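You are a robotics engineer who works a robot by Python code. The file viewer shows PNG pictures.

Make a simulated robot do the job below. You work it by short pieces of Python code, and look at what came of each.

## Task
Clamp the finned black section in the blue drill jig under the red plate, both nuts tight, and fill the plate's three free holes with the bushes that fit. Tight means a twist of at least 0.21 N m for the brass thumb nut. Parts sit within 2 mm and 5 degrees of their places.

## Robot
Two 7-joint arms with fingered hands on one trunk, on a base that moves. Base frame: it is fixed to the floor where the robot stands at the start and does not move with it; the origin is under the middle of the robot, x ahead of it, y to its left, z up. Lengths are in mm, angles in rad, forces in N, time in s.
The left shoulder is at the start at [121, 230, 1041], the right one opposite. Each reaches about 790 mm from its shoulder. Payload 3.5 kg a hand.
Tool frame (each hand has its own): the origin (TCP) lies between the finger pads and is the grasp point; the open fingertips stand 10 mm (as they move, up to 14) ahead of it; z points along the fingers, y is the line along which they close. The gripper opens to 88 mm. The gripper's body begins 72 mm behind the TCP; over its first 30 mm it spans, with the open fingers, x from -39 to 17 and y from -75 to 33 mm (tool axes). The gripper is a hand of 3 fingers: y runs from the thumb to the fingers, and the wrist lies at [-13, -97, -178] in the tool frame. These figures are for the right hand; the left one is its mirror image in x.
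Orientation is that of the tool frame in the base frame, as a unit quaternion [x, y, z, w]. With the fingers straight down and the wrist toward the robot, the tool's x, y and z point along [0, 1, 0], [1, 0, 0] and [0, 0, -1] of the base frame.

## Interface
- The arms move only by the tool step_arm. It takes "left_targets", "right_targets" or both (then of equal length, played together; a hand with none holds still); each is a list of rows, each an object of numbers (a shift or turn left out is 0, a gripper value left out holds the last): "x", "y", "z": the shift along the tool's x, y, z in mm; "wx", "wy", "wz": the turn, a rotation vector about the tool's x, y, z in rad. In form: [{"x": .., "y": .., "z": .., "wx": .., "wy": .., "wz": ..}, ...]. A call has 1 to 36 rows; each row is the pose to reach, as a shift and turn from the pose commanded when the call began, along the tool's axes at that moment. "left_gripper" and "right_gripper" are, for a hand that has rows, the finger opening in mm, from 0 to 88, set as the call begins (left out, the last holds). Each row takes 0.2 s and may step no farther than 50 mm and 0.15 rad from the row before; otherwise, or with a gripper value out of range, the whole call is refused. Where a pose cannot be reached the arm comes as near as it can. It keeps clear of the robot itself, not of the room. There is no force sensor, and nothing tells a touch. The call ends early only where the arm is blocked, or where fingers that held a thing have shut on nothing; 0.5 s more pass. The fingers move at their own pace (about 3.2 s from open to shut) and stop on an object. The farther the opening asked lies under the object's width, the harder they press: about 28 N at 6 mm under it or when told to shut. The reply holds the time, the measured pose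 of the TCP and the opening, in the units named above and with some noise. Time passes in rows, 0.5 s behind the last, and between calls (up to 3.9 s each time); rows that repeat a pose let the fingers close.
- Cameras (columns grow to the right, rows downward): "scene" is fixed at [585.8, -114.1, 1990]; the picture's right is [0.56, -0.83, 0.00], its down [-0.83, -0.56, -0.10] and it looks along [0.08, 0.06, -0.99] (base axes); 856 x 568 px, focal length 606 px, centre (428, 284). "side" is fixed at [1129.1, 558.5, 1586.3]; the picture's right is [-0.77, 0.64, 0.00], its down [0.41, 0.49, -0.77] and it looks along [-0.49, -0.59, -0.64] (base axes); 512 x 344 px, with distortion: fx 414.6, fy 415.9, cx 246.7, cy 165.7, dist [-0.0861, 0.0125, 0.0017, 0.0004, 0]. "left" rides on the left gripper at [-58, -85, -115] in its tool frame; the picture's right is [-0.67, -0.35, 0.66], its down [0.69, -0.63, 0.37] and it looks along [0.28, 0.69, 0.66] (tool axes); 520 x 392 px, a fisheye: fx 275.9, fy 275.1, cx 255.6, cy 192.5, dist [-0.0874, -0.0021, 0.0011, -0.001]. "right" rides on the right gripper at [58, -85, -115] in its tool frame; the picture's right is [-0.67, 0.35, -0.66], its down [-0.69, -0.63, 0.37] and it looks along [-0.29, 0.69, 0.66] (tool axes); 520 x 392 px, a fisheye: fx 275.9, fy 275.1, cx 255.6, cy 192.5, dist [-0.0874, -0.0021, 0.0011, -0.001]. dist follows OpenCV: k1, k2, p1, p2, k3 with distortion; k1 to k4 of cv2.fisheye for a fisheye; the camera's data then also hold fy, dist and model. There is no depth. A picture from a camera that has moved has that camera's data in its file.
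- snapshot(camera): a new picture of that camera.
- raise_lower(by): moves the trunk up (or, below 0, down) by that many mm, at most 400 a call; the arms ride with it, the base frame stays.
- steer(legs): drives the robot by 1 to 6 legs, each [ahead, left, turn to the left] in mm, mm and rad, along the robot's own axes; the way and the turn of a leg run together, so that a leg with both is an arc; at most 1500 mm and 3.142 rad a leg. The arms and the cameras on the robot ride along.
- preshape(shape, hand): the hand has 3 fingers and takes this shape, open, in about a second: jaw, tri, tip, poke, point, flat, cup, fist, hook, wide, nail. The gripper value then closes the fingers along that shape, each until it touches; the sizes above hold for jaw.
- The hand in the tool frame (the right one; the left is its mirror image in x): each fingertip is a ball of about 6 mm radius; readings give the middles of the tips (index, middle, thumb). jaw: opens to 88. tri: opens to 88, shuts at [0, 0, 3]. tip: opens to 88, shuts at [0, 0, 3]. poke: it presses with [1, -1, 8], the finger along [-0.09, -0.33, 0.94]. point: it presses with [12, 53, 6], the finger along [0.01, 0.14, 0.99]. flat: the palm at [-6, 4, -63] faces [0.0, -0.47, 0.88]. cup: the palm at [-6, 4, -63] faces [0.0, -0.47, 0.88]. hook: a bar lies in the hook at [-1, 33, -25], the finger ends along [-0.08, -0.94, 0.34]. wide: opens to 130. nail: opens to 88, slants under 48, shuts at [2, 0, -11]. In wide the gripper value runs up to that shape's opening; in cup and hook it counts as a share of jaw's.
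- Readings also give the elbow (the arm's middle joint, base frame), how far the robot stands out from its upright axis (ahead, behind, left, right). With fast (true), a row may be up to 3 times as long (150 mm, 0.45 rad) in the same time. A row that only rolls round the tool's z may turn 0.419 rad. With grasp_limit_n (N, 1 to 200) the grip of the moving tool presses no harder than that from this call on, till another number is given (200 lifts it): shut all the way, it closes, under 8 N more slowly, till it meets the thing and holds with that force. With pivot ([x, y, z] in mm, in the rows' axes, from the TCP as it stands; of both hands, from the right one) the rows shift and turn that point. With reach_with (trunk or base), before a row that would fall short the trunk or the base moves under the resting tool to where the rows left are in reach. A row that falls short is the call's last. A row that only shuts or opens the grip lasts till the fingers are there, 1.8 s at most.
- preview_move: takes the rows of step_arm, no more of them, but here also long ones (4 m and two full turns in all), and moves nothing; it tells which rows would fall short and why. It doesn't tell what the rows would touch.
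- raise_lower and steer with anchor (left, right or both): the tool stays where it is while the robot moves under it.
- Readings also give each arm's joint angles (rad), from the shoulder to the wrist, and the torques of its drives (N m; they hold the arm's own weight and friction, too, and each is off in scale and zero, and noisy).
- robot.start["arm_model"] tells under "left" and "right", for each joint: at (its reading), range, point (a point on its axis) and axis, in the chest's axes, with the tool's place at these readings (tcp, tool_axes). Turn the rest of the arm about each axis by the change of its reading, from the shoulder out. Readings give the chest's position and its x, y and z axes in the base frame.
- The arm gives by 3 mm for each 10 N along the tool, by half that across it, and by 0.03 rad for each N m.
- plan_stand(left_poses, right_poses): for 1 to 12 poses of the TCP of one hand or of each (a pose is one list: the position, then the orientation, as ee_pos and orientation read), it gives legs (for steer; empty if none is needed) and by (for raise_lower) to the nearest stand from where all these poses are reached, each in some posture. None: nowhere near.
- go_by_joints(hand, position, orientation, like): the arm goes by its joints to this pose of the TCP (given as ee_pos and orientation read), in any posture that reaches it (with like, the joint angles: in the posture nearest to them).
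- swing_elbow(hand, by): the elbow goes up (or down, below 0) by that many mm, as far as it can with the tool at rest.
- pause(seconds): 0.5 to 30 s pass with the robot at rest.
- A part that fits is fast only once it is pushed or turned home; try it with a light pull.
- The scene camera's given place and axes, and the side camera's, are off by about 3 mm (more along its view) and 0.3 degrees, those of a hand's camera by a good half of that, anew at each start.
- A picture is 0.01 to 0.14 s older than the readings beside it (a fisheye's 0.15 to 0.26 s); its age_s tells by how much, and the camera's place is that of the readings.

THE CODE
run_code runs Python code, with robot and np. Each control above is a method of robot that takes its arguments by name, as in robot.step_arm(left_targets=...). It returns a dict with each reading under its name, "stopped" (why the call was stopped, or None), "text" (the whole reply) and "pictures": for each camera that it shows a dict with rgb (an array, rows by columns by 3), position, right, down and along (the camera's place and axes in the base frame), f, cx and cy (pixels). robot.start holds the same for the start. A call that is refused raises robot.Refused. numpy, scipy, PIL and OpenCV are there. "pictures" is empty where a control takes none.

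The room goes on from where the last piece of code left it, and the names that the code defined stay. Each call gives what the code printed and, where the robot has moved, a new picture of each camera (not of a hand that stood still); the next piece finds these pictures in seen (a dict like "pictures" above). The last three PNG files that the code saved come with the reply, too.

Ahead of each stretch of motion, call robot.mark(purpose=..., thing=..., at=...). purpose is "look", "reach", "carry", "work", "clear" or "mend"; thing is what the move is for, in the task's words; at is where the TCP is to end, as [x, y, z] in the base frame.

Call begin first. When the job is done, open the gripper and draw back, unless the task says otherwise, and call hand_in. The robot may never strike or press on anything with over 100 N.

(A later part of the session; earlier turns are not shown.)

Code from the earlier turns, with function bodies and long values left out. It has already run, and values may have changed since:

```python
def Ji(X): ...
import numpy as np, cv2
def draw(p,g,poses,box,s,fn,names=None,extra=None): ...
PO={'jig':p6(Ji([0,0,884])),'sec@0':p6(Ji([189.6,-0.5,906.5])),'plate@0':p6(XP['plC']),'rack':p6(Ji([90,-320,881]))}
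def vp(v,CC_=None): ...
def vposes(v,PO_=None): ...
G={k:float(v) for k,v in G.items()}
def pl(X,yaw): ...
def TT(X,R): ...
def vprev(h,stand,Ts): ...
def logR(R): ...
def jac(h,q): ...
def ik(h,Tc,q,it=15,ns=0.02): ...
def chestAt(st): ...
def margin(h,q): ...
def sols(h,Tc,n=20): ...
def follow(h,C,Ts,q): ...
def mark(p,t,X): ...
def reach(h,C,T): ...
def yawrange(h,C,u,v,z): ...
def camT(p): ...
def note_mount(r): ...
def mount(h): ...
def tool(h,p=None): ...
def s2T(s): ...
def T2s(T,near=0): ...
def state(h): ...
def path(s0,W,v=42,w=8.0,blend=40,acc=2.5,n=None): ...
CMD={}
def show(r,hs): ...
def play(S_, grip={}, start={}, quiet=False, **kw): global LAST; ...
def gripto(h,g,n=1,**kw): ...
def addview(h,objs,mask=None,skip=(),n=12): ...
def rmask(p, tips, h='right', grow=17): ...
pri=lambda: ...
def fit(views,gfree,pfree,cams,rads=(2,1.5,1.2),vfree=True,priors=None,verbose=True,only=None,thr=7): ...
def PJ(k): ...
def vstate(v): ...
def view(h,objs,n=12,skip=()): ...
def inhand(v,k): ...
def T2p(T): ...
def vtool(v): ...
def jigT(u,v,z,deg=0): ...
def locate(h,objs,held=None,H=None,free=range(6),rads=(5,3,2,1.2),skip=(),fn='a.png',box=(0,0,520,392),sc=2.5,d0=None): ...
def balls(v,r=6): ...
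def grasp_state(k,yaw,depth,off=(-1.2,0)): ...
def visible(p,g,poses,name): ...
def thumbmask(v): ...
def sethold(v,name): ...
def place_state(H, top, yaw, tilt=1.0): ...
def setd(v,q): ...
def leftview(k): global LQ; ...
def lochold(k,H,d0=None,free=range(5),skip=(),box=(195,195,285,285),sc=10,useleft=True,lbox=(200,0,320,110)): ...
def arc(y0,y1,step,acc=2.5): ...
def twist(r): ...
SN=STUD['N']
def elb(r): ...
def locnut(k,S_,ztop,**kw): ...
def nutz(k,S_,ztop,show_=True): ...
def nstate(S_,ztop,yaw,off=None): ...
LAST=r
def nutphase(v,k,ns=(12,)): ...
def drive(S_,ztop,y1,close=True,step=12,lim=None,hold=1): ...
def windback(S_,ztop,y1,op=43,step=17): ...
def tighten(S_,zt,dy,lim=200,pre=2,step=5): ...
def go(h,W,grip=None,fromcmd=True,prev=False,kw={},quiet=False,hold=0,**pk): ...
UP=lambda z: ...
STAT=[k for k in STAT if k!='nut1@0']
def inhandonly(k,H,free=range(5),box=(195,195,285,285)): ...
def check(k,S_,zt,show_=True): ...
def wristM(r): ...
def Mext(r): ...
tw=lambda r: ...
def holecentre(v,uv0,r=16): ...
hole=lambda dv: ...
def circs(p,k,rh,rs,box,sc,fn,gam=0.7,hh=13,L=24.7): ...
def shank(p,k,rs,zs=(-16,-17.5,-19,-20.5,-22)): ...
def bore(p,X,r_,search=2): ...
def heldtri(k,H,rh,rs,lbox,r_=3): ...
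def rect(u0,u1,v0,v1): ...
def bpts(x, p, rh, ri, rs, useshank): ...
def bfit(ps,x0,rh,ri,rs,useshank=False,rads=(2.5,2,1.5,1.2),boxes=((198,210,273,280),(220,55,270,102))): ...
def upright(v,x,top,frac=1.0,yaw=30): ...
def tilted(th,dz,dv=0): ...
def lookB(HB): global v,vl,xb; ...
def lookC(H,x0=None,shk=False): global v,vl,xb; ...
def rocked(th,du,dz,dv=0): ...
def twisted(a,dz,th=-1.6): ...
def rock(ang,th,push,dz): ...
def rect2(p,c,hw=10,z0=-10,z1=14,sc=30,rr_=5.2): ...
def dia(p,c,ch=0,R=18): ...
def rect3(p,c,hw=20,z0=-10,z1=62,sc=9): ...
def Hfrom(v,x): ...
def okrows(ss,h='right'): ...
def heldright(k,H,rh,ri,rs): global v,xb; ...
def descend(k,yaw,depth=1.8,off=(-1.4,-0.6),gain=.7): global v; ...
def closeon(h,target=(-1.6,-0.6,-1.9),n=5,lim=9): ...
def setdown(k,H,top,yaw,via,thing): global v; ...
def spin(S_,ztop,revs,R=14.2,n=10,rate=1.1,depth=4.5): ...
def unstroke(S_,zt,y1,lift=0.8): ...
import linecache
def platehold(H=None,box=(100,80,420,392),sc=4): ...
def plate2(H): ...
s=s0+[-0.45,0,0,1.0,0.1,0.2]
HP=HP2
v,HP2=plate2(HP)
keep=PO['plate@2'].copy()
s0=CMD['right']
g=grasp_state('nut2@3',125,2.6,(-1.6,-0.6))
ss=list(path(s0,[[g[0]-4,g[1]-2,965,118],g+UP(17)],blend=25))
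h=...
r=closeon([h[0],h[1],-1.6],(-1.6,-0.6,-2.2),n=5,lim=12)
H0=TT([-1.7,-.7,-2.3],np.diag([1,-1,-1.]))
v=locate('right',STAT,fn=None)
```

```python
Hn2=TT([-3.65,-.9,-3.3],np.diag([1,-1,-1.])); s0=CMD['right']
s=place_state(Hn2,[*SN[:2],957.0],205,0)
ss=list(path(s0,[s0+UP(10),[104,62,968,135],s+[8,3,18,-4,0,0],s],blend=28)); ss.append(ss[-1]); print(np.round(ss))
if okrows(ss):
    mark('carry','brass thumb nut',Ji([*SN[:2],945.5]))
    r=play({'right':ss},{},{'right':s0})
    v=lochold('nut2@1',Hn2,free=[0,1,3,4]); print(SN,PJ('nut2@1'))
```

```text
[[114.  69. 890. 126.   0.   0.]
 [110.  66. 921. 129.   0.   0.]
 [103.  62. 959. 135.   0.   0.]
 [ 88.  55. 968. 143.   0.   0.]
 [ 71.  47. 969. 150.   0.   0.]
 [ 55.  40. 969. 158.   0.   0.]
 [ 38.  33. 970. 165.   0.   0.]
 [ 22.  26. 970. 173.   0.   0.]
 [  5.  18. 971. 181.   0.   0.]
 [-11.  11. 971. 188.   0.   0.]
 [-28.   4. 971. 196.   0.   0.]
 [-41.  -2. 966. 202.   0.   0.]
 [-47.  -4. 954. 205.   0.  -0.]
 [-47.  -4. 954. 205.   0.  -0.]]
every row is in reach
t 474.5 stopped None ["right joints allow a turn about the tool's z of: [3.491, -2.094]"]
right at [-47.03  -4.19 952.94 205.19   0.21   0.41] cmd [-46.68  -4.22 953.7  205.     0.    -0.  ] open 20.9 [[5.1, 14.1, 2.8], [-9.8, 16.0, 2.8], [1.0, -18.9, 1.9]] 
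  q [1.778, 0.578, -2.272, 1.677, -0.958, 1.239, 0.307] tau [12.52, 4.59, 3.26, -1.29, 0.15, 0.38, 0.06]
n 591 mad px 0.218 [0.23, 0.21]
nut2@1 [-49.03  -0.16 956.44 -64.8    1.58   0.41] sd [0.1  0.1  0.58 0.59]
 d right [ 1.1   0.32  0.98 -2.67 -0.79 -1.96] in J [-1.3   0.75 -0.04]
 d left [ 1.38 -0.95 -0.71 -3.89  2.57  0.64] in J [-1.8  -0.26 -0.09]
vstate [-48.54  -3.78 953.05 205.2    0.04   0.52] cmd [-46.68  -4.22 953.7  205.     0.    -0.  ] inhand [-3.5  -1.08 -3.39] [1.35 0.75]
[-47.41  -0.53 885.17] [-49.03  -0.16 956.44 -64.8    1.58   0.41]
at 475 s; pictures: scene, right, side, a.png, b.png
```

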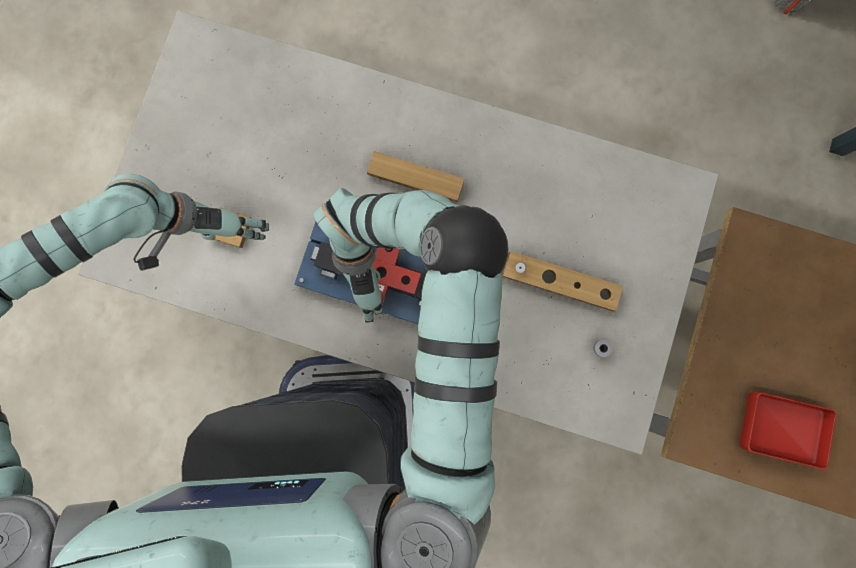

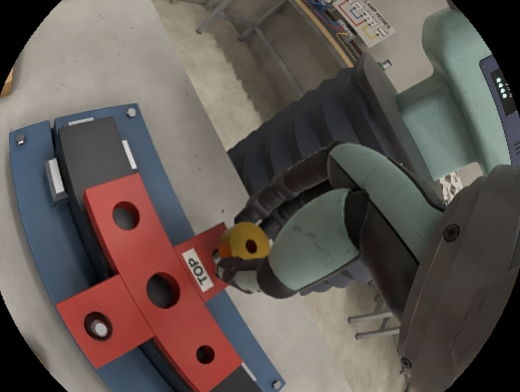

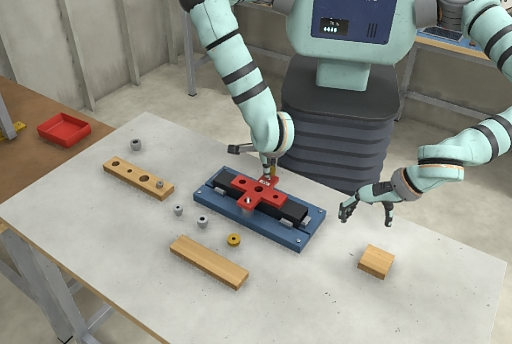

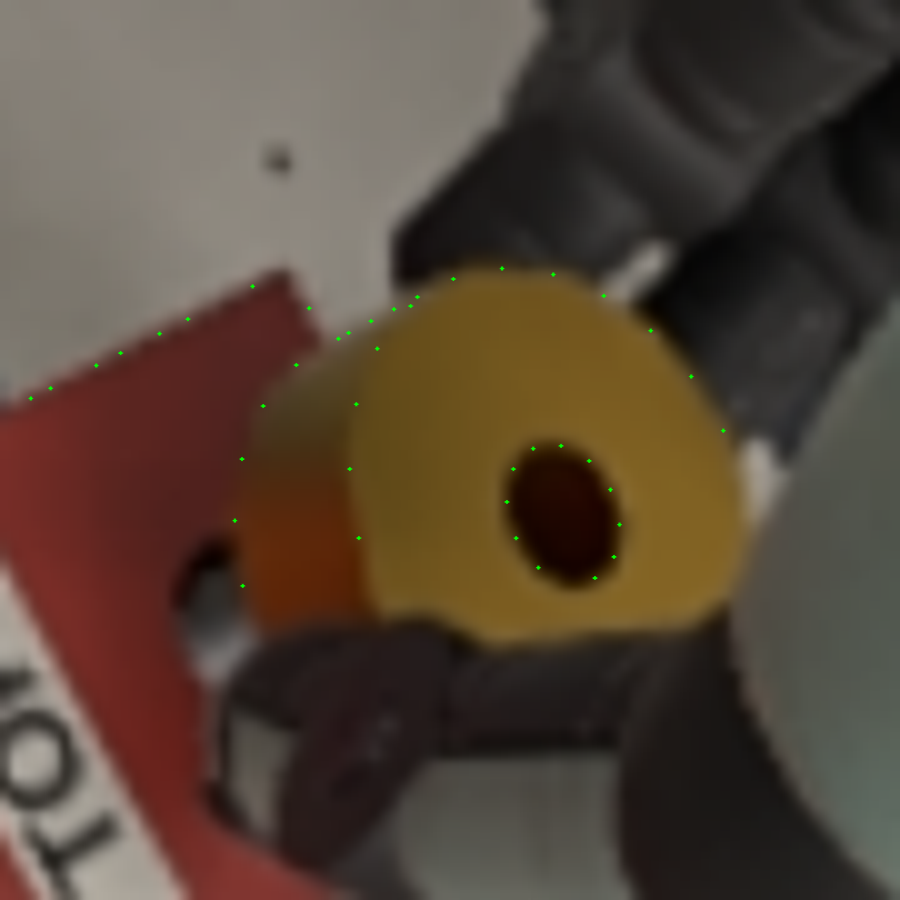

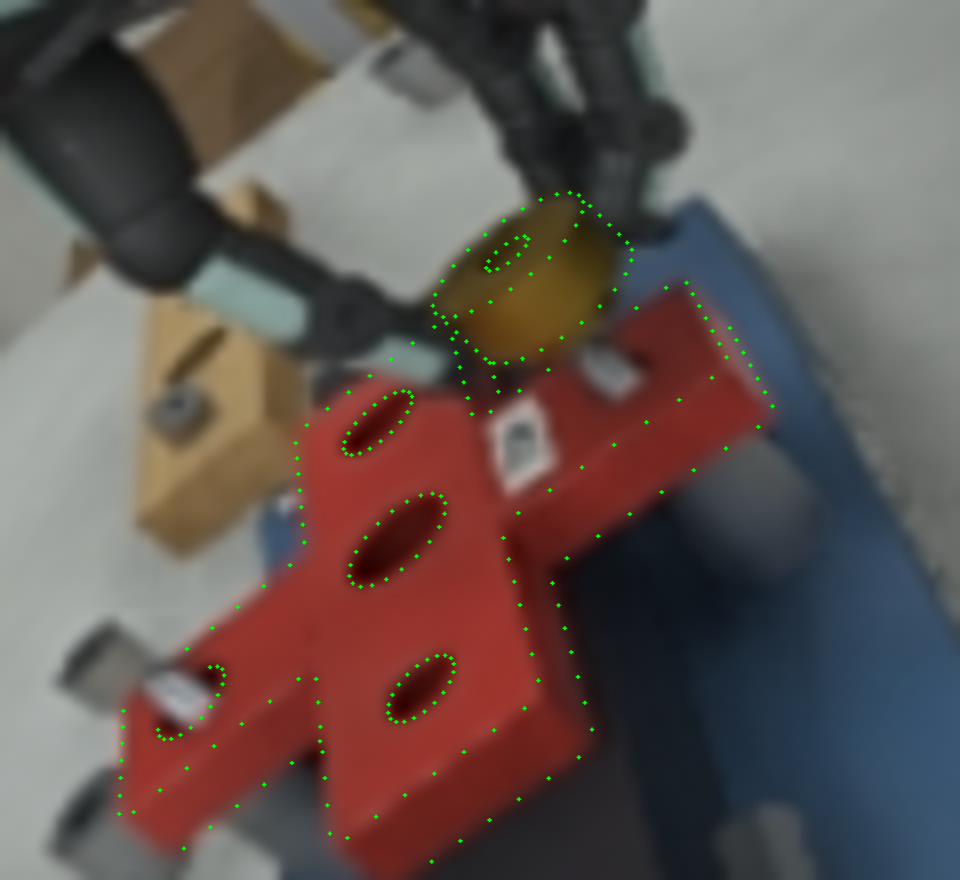

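```python
Hn2=inhand(v,'nut2@1'); e=SN[:2]-PJ('nut2@1')[:2]; s0=CMD['right']; s=s0+np.r_[0.8*e,-3.0,0,0,0]
play({'right':[s+UP(1.2),s]},{},{'right':s0})
v=lochold('nut2@1',Hn2,free=[0,1,3,4]); e=SN[:2]-PJ('nut2@1')[:2]; print('e',e)
if np.linalg.norm(e)<0.9:
    s0=CMD['right']; s=s0+np.r_[0.6*e,948.3-PJ('nut2@1')[2],0,0,0]
    r=play({'right':[s0+(s-s0)*[1,1,.3,1,1,1],s0+(s-s0)*[1,1,.7,1,1,1],s,s]},{},{'right':s0}); print(Mext(r))
    v=lochold('nut2@1',Hn2); print(PJ('nut2@1'))
```

```text
t 475.3 stopped None ["right joints allow a turn about the tool's z of: [3.491, -2.094]"]
right at [-44.2   -5.36 949.6  205.19   0.19   0.39] cmd [-45.38  -4.52 950.7  205.     0.     0.  ] open 20.9 [[5.1, 14.1, 2.8], [-9.8, 16.0, 2.8], [1.0, -18.9, 1.9]] 
  q [1.772, 0.576, -2.274, 1.669, -0.96, 1.241, 0.3] tau [12.64, 3.8, 3.29, -1.16, 0.16, 0.37, 0.08]
n 590 mad px 0.214 [0.23, 0.21]
nut2@1 [-45.64  -2.09 953.02 -64.84   1.25   0.41] sd [0.1  0.11 0.62 0.58]
 d right [ 0.33 -0.01  0.75 -2.41 -1.62 -1.97] in J [-0.76  0.11 -0.27]
 d left [ 1.53 -0.76 -0.61 -4.14  3.16  0.17] in J [-1.78 -0.15 -0.32]
vstate [-45.24  -5.5  949.55 205.18   0.05   0.54] cmd [-45.38  -4.52 950.7  205.     0.     0.  ] inhand [-3.28 -1.06 -3.47] [1.03 0.62]
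e [-1.77  1.55]
at 475 s; pictures: scene, right, side, a.png, b.png
```

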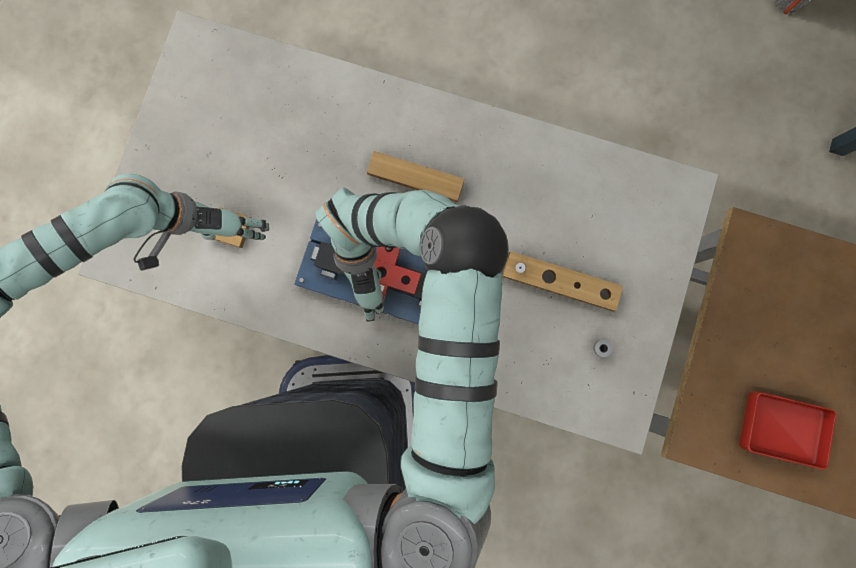

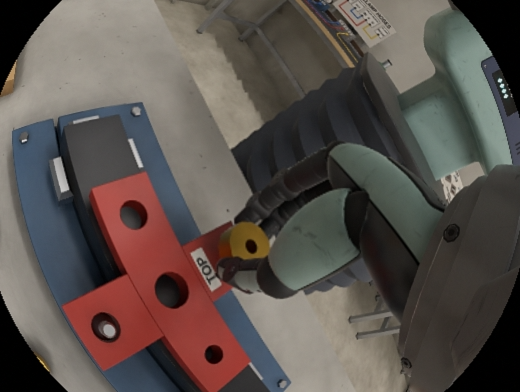

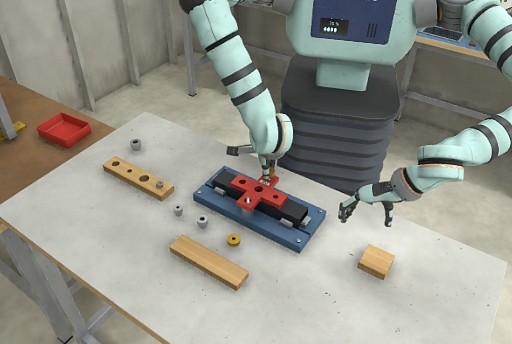

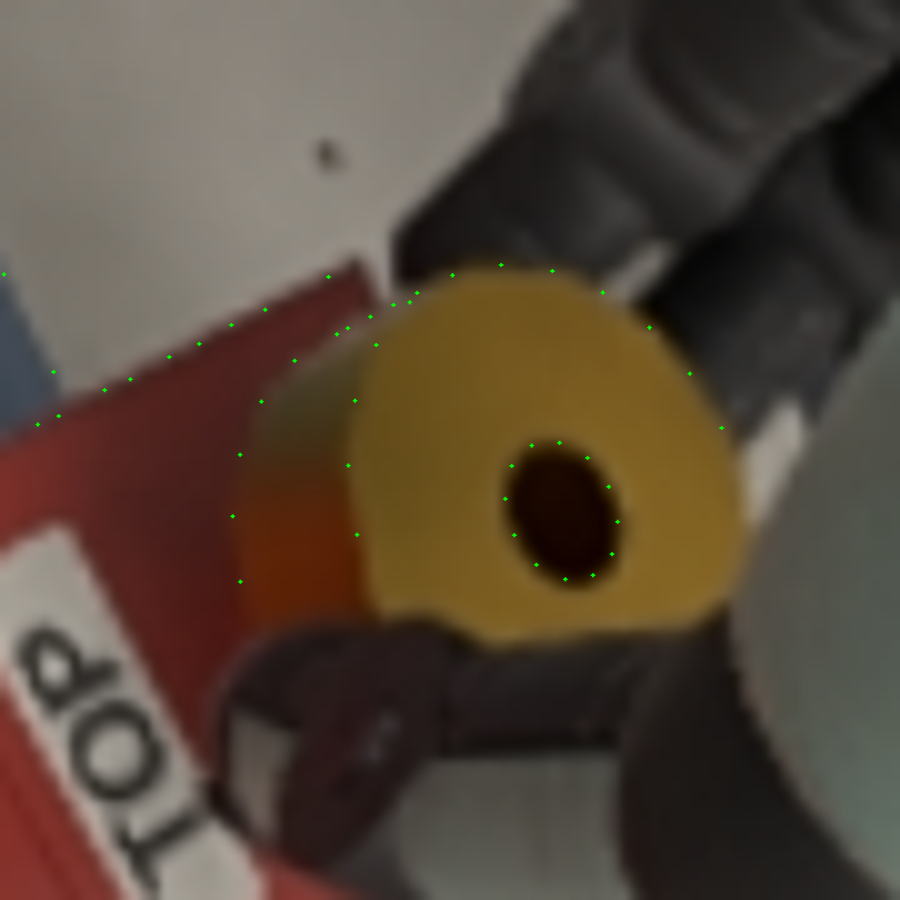

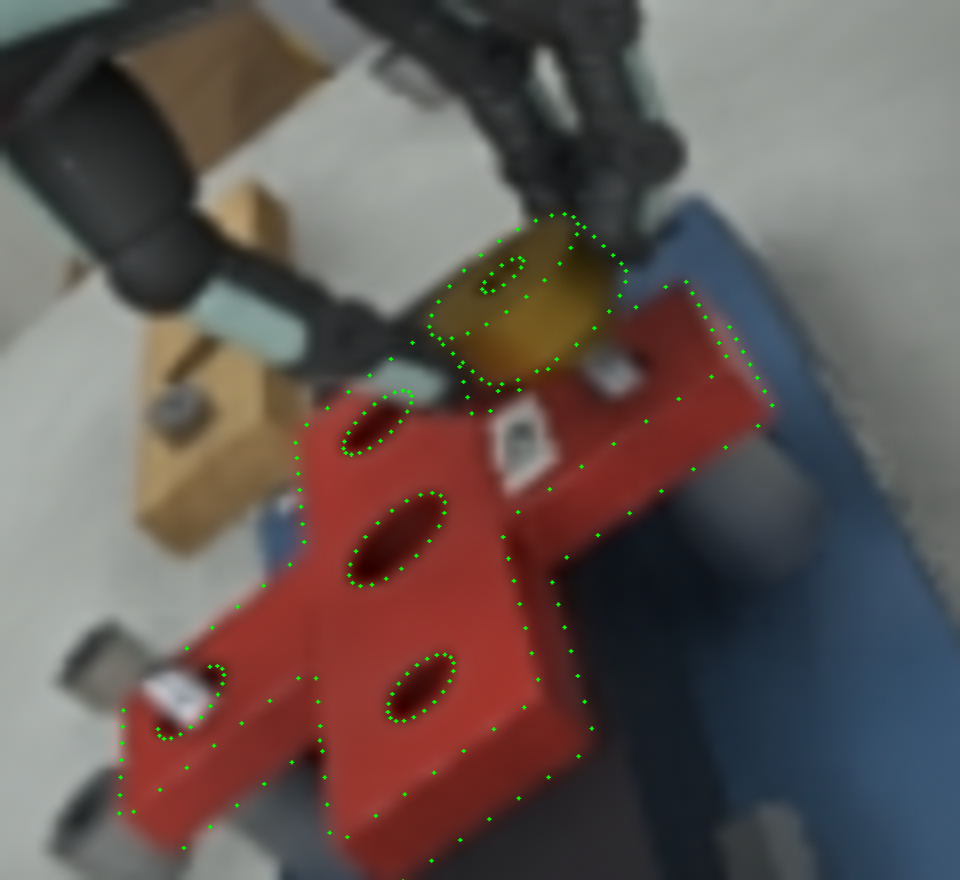

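```python
s0=CMD['right']; s=s0+[-1.0,0.95,0,0,0,0]
r=play({'right':[s+UP(0.3),s+UP(-1.2),s+UP(-3.2),s+UP(-5.2),s+UP(-5.2)]},{},{'right':s0}); print(Mext(r))
v=lochold('nut2@1',Hn2); print(PJ('nut2@1'))
```

```text
t 476.4 stopped None ["right joints allow a turn about the tool's z of: [3.491, -1.92]"]
right at [-46.16  -5.68 946.39 205.22   0.23   0.38] cmd [-46.38  -3.57 945.5  205.     0.     0.  ] open 20.9 [[5.1, 14.1, 2.8], [-9.8, 16.0, 2.8], [1.0, -18.9, 1.9]] 
  q [1.763, 0.569, -2.274, 1.663, -0.962, 1.232, 0.305] tau [12.59, 4.01, 3.0, -1.42, 0.03, 0.36, 0.06]
[ 0.02  0.12 -0.08]
n 561 mad px 0.22 [0.22, 0.21]
nut2@1 [-46.19  -0.83 951.16 -64.83   0.43  -0.26] sd [0.2  0.11 0.22 0.76 0.66]
 d right [ 0.95  1.43  0.54 -2.24 -1.69 -2.67] in J [-0.58  1.68 -0.25]
 d left [ 1.03 -0.92 -1.   -3.35  1.13  1.39] in J [-1.67 -0.11  0.32]
vstate [-47.    -4.23 946.34 205.16   0.07   0.52] cmd [-46.38  -3.57 945.5  205.     0.     0.  ] inhand [-2.75 -2.14 -4.81] [-0.    0.87]
[-46.19  -0.83 951.16 -64.83   0.43  -0.26]
at 476 s; pictures: scene, right, side, a.png, b.png
```

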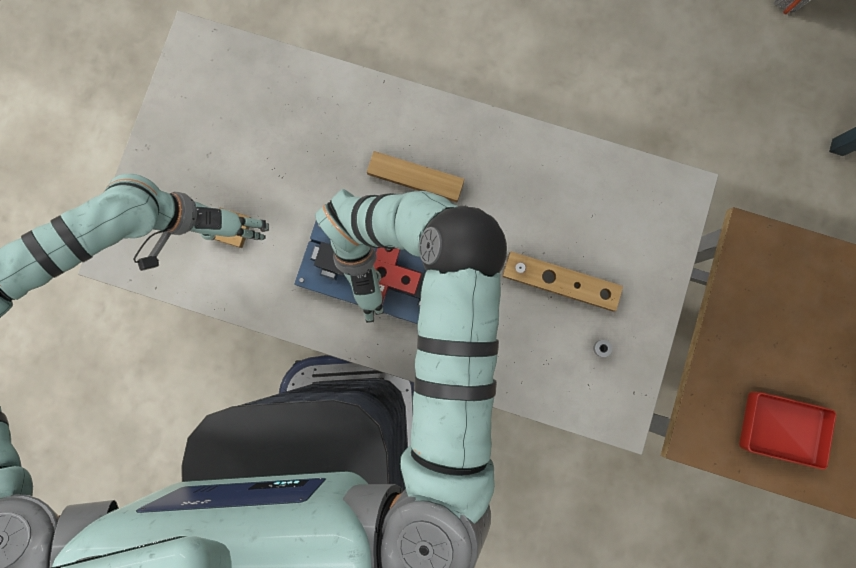

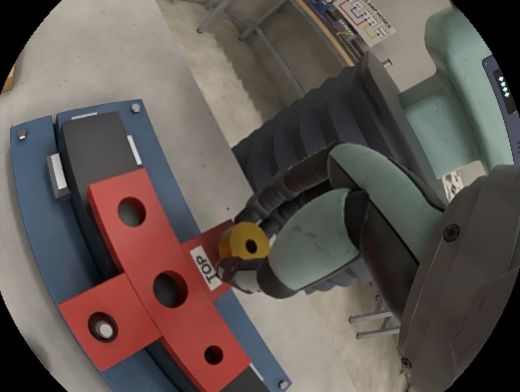

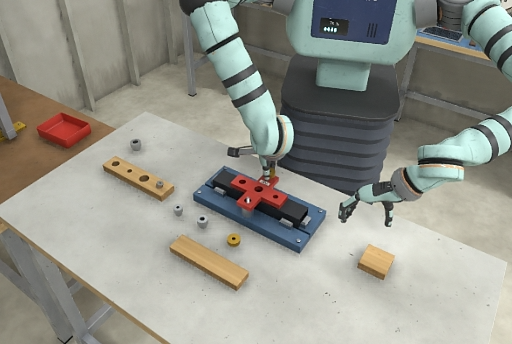

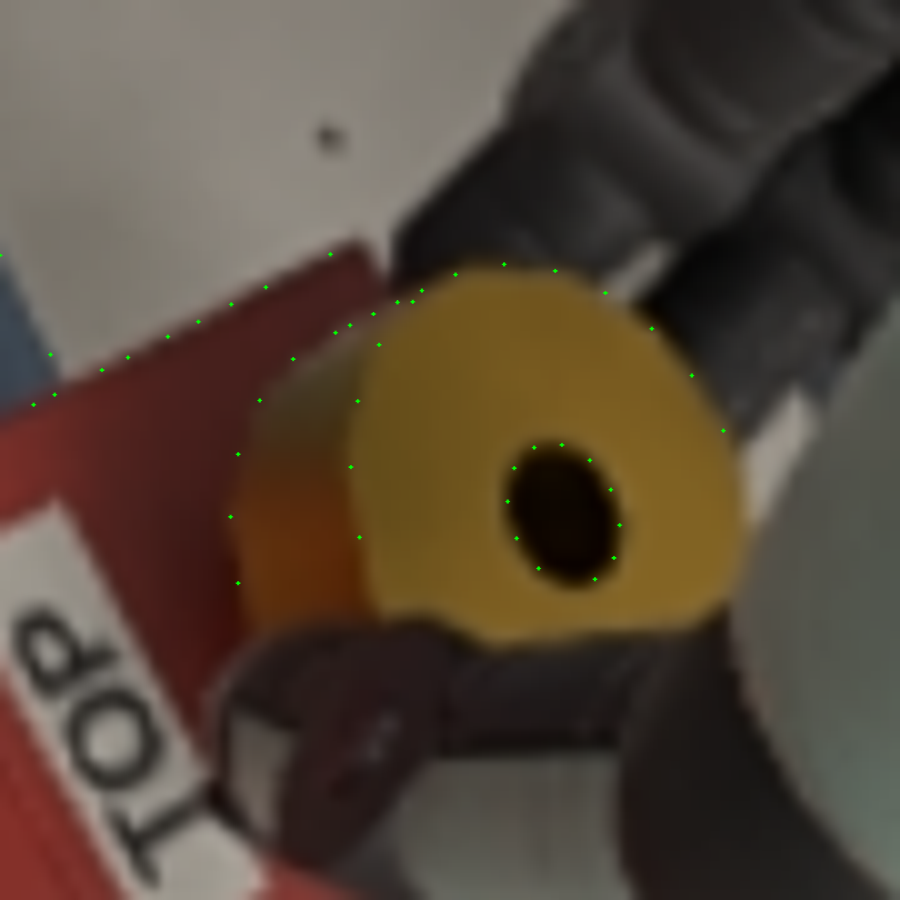

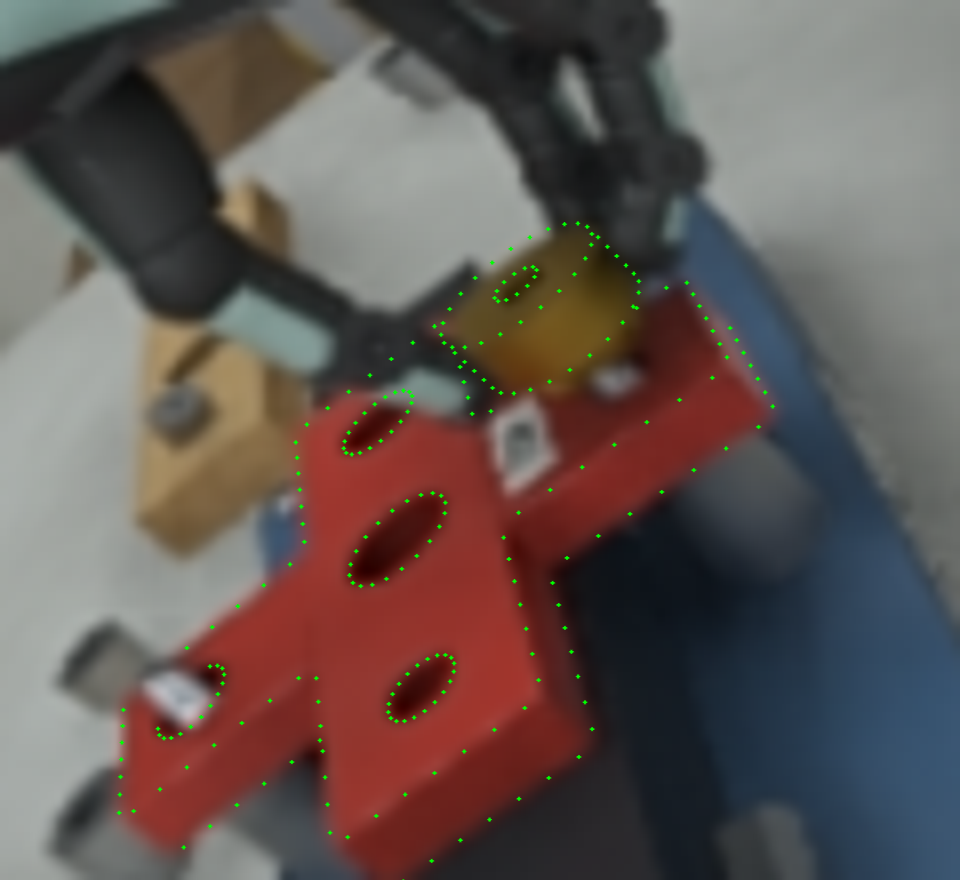

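```python
mark('work','brass thumb nut',Ji([*SN[:2],943.5]))
s0=CMD['right']
def startstroke(S_,y0,y1,z0,z1,off):
    ss=[]
    for i,x in enumerate(arc(y0,y1,11,4)):
        s=nstate(S_,0,y0+(y1-y0)*x,off); s[2]=z0+(z1-z0)*x+(0.6 if i==0 else 0); ss.append(s)
    return ss+[ss[-1]]
ss=startstroke(SN,205,35,944.1,943.3,(-3.3,-1.1))
if okrows(ss):
    r=play({'right':ss},{},{'right':s0}); print(Mext(r),tw(r))
    v,ph=check('nut2@1',SN,948.2)
```

```text
every row is in reach
t 480.6 stopped None ["right joints allow a turn about the tool's z of: [0.524, -4.887]"]
right at [-46.88   3.82 943.85  35.07   0.28   0.  ] cmd [-48.4   2.8 943.3  35.    0.    0. ] open 20.1 [[4.9, 14.3, 3.9], [-9.8, 16.0, 2.8], [1.5, -17.3, 1.7]] 
  q [1.419, 0.946, -2.046, 2.384, 0.62, -1.391, 2.391] tau [8.84, 4.58, 2.55, 0.75, 0.11, -0.59, -0.06]
[ 0.16 -0.75  0.42] 0.028290489365632145
nut top: right cam 948.20 left cam 947.43 gap 4.78 vstate [-48.     2.68 944.29  36.02   0.3    0.01] err [ 0.4  -0.12  0.99  1.02  0.3   0.01] twist 0.04
   phase (12, 0.259, 2.6) in hand 26.6 nut in hand [-2.7  -1.29 -3.93]
at 481 s; pictures: scene, right, side, a.png, b.png
```

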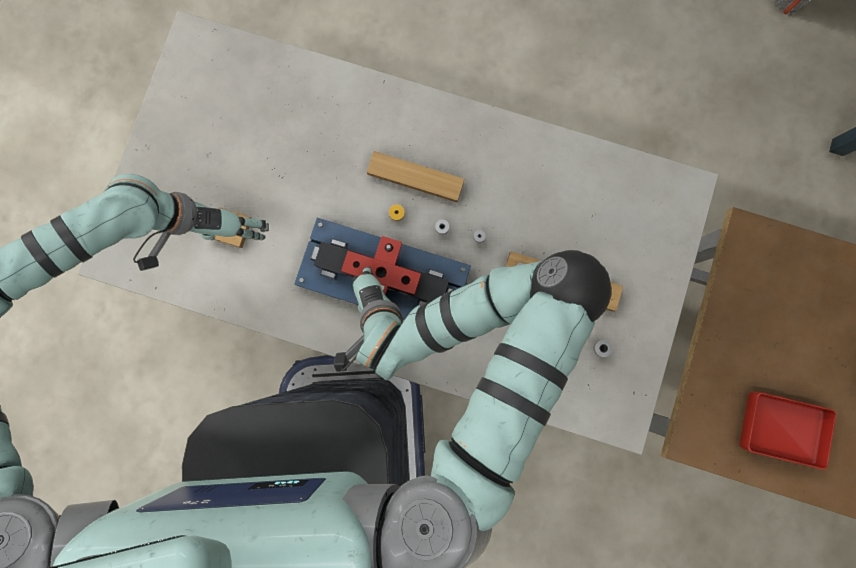

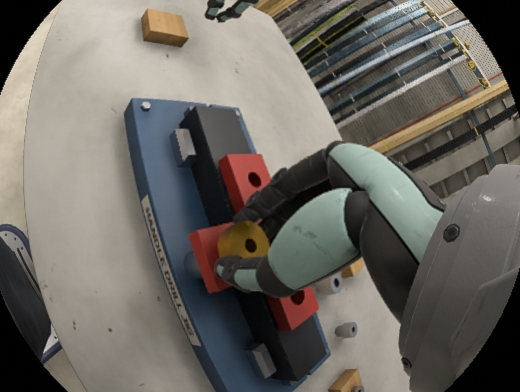

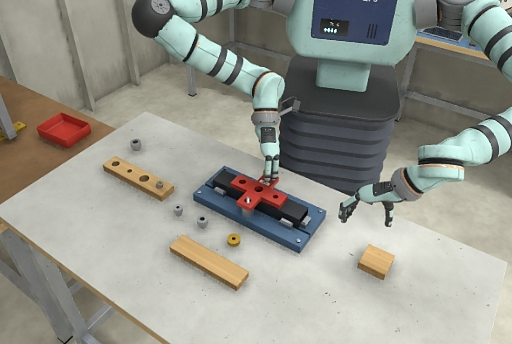

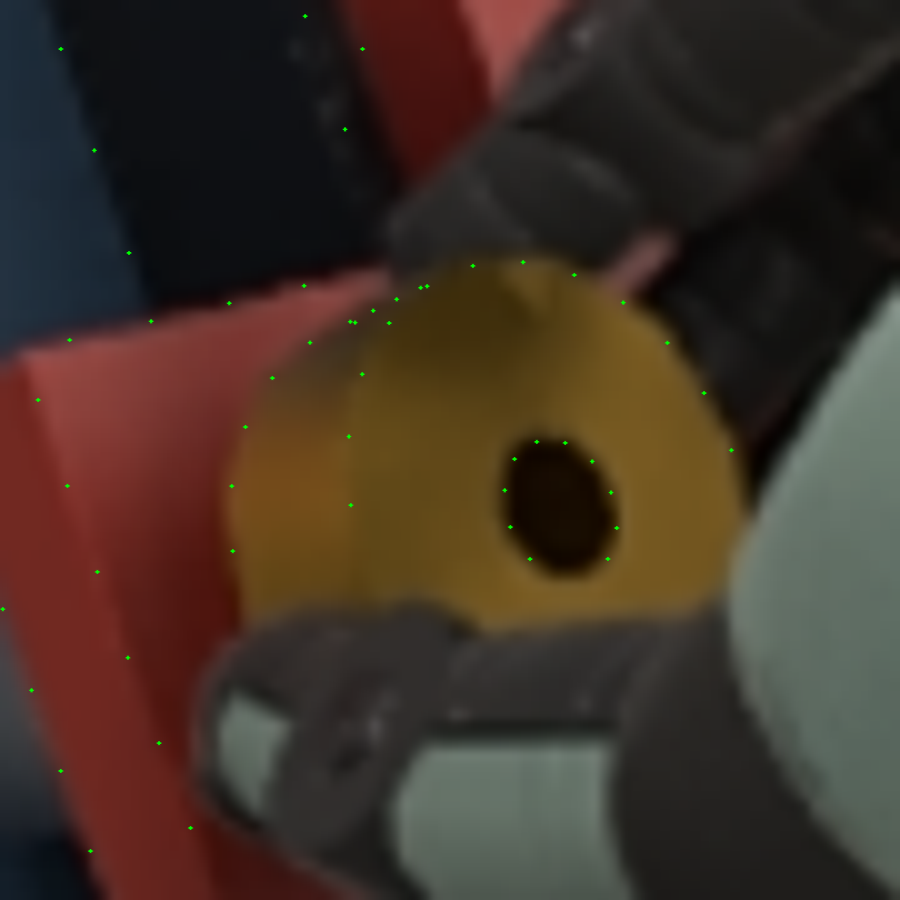

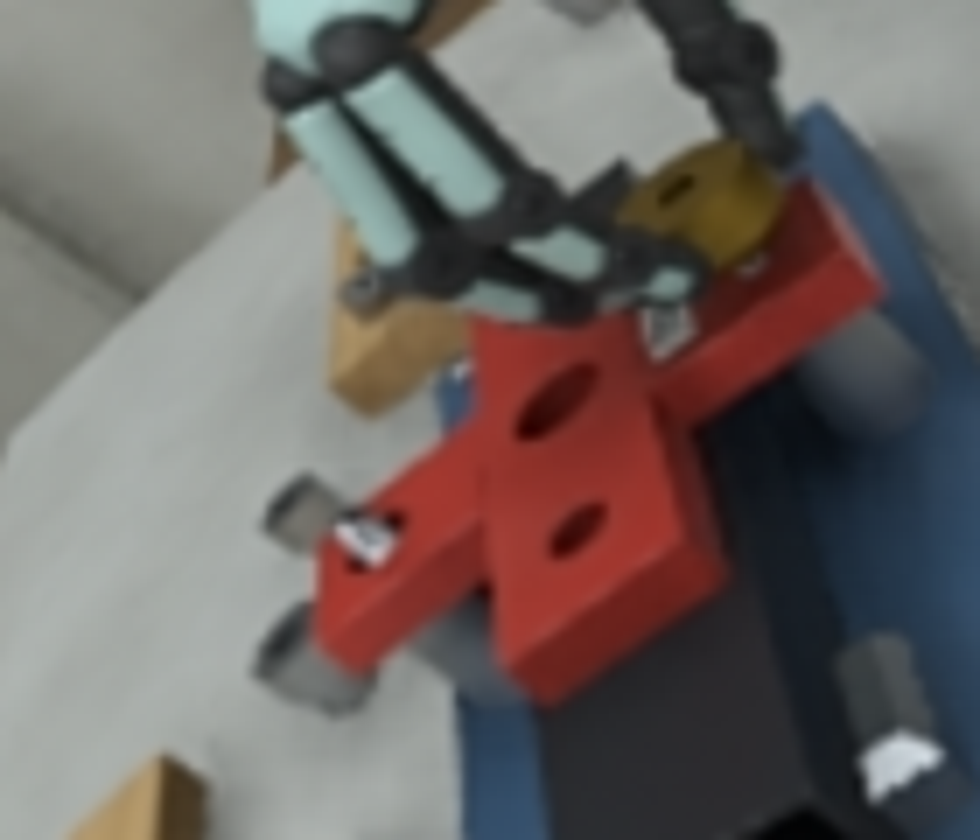

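```python
def spin2(S_,ztop,revs,y1,R=14.0,n=10,rate=0.85,depth=4.5,op=None,pre=[]):
    s0=CMD['right']; y0=(pre[-1] if len(pre) else s0)[3]; ty=-((op or LAST['right_opening'])/2+6.8)
    N=int(round(abs(revs)*n)); sg=np.sign(revs); out=list(pre); a0=y0+180; tot=sg*360*N/n+(y1-y0)
    for i in range(N+1):
        yaw=y0+(y1-y0)*i/N; ey=np.array([np.cos(np.radians(yaw)),np.sin(np.radians(yaw))])
        a=np.radians(a0+tot*i/N); Ri=R+(3.5 if i==0 else 9 if i==N else 0)
        tip=S_[:2]+Ri*np.array([np.cos(a),np.sin(a)])
        out.append(np.r_[tip-ty*ey,max(ztop+sg*rate*i/n,944.2)-depth,yaw,0,0])
    out.append(out[-1])
    if not okrows(out): return None
    return play({'right':out},{'right':op},{'right':s0})
s0=CMD['right']
pre=[s0+UP(.4),s0+UP(.5),nstate(SN,946.4,35,(-2.5,-1.5)),nstate(SN,946.2,35,(-1,-5))]
r=spin2(SN,947.8,-3,65,op=46,pre=pre); print(Mext(r))
v=nutz('nut2@1',SN,945.4); print(inhand(v,'nut2@1')[:3,3])
```

```text
every row is in reach
t 489.3 stopped None ["right joints allow a turn about the tool's z of: [1.222, -4.363]"]
right at [-43.77   4.82 939.81  65.25   0.05  -0.07] cmd [-44.53   5.63 940.75  65.     0.     0.  ] open 46.5 [[5.1, 28.3, 3.2], [-8.8, 29.2, 3.7], [-0.1, -30.2, 1.8]] 
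  q [1.511, 1.031, -2.161, 2.29, 0.284, -0.771, 1.854] tau [10.03, 2.99, 3.55, 0.9, -0.15, 0.09, 0.02]
[ 0.16  0.05 -0.07]
nut top: right cam 945.89 left cam 945.36 gap 2.47 vstate [-44.65   6.02 940.1   65.33   0.18  -0.12] err [-0.12  0.39 -0.65  0.33  0.18 -0.12] twist -0.02
[-0.24 -7.08 -5.81]
at 489 s; pictures: scene, right, side, a.png, b.png
```

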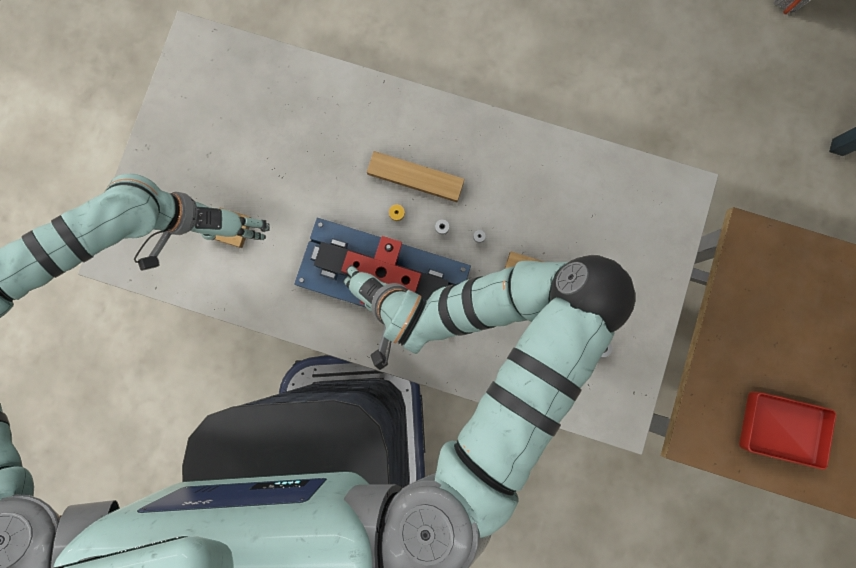

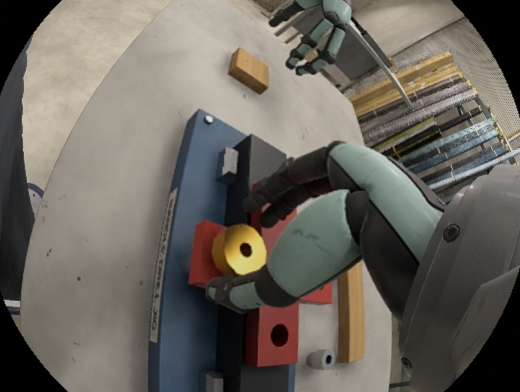

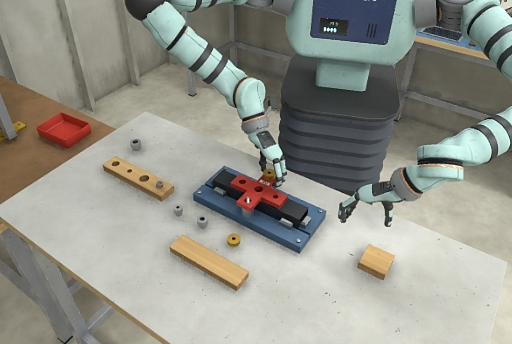

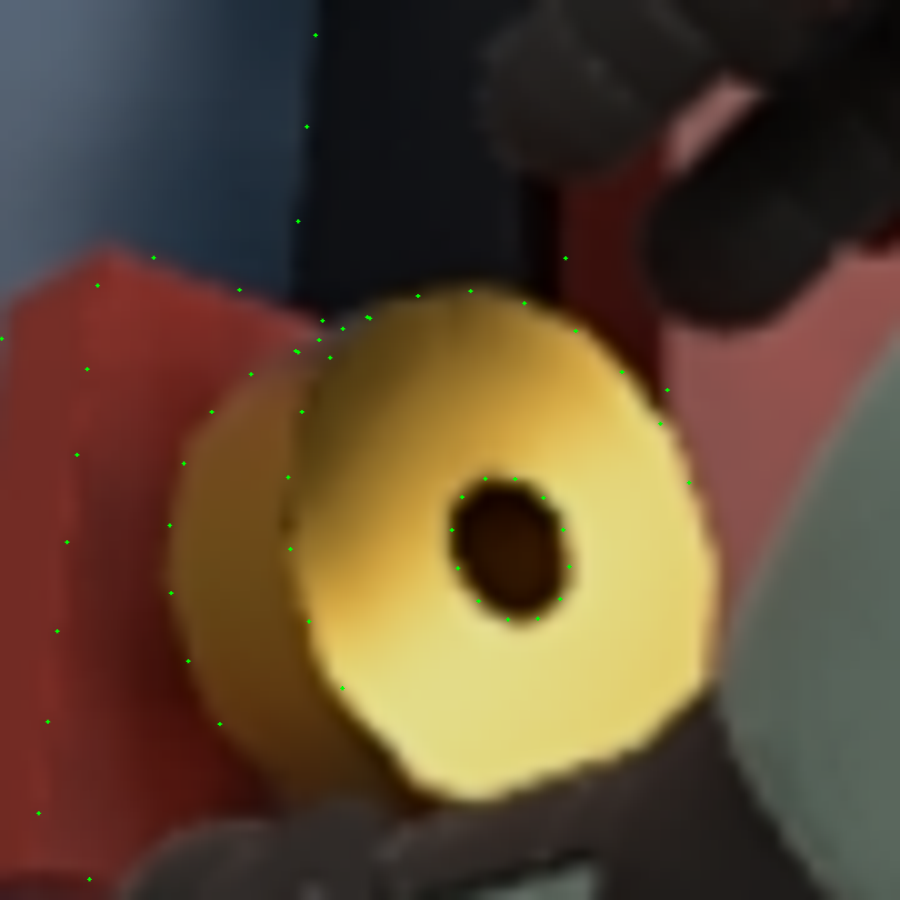

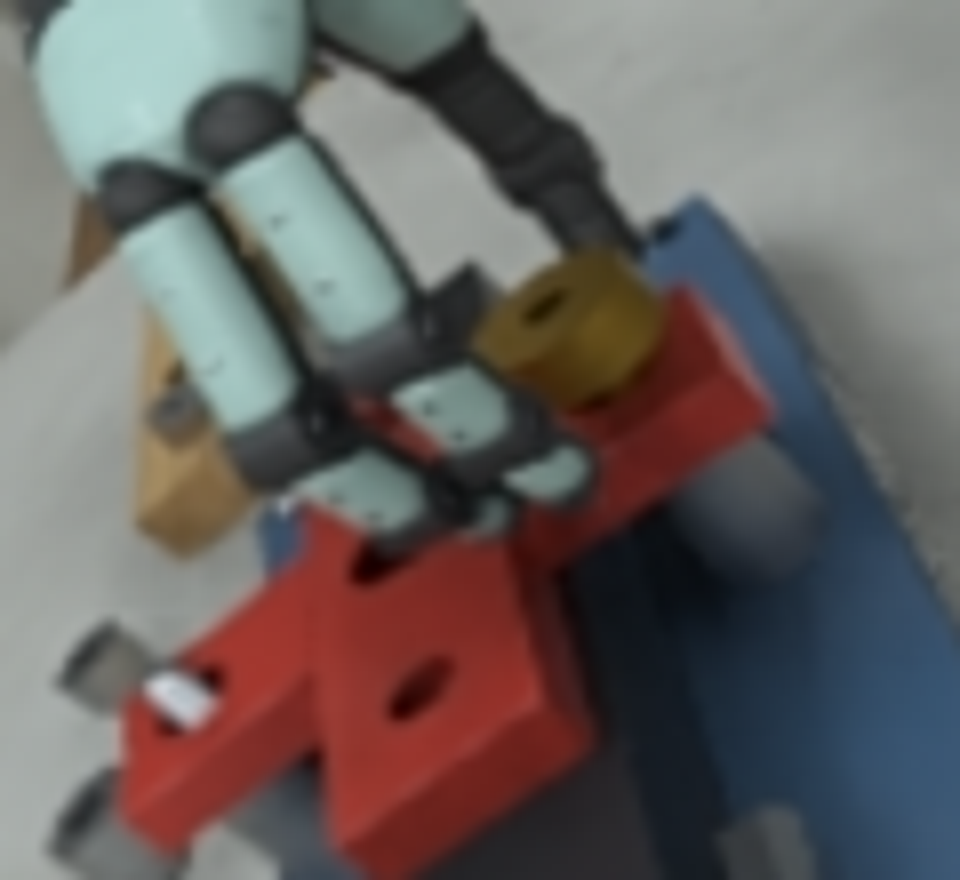

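```python
r=spin2(SN,945.7,-3.1,85,rate=0.75,depth=4.0); print(Mext(r))
v,ph=check('nut2@1',SN,943.6); print('tw',tw(r))
```

```text
every row is in reach
t 497.0 stopped None ["right joints allow a turn about the tool's z of: [1.396, -3.84]"]
right at [-59.14  10.57 942.15  85.16  -0.04   0.21] cmd [-59.88  12.04 940.2   85.     0.     0.  ] open 46.2 [[5.1, 28.3, 3.2], [-8.8, 29.2, 3.7], [-0.1, -30.2, 1.8]] 
  q [1.604, 1.005, -2.246, 2.232, 0.133, -0.429, 1.602] tau [9.52, 3.62, 3.45, 0.7, -0.18, 0.18, 0.0]
[-0.01  0.09 -0.13]
nut top: right cam 943.52 left cam 943.16 gap 0.11 vstate [-58.67  10.77 942.91  85.02   0.04   0.33] err [ 1.21 -1.28  2.71  0.02  0.04  0.33] twist -0.07
   phase (12, 0.195, 28.7) in hand 3.7 nut in hand [-12.21  -9.45  -0.68]
tw -0.08464300325907961
at 497 s; pictures: scene, right, side, a.png, b.png
```

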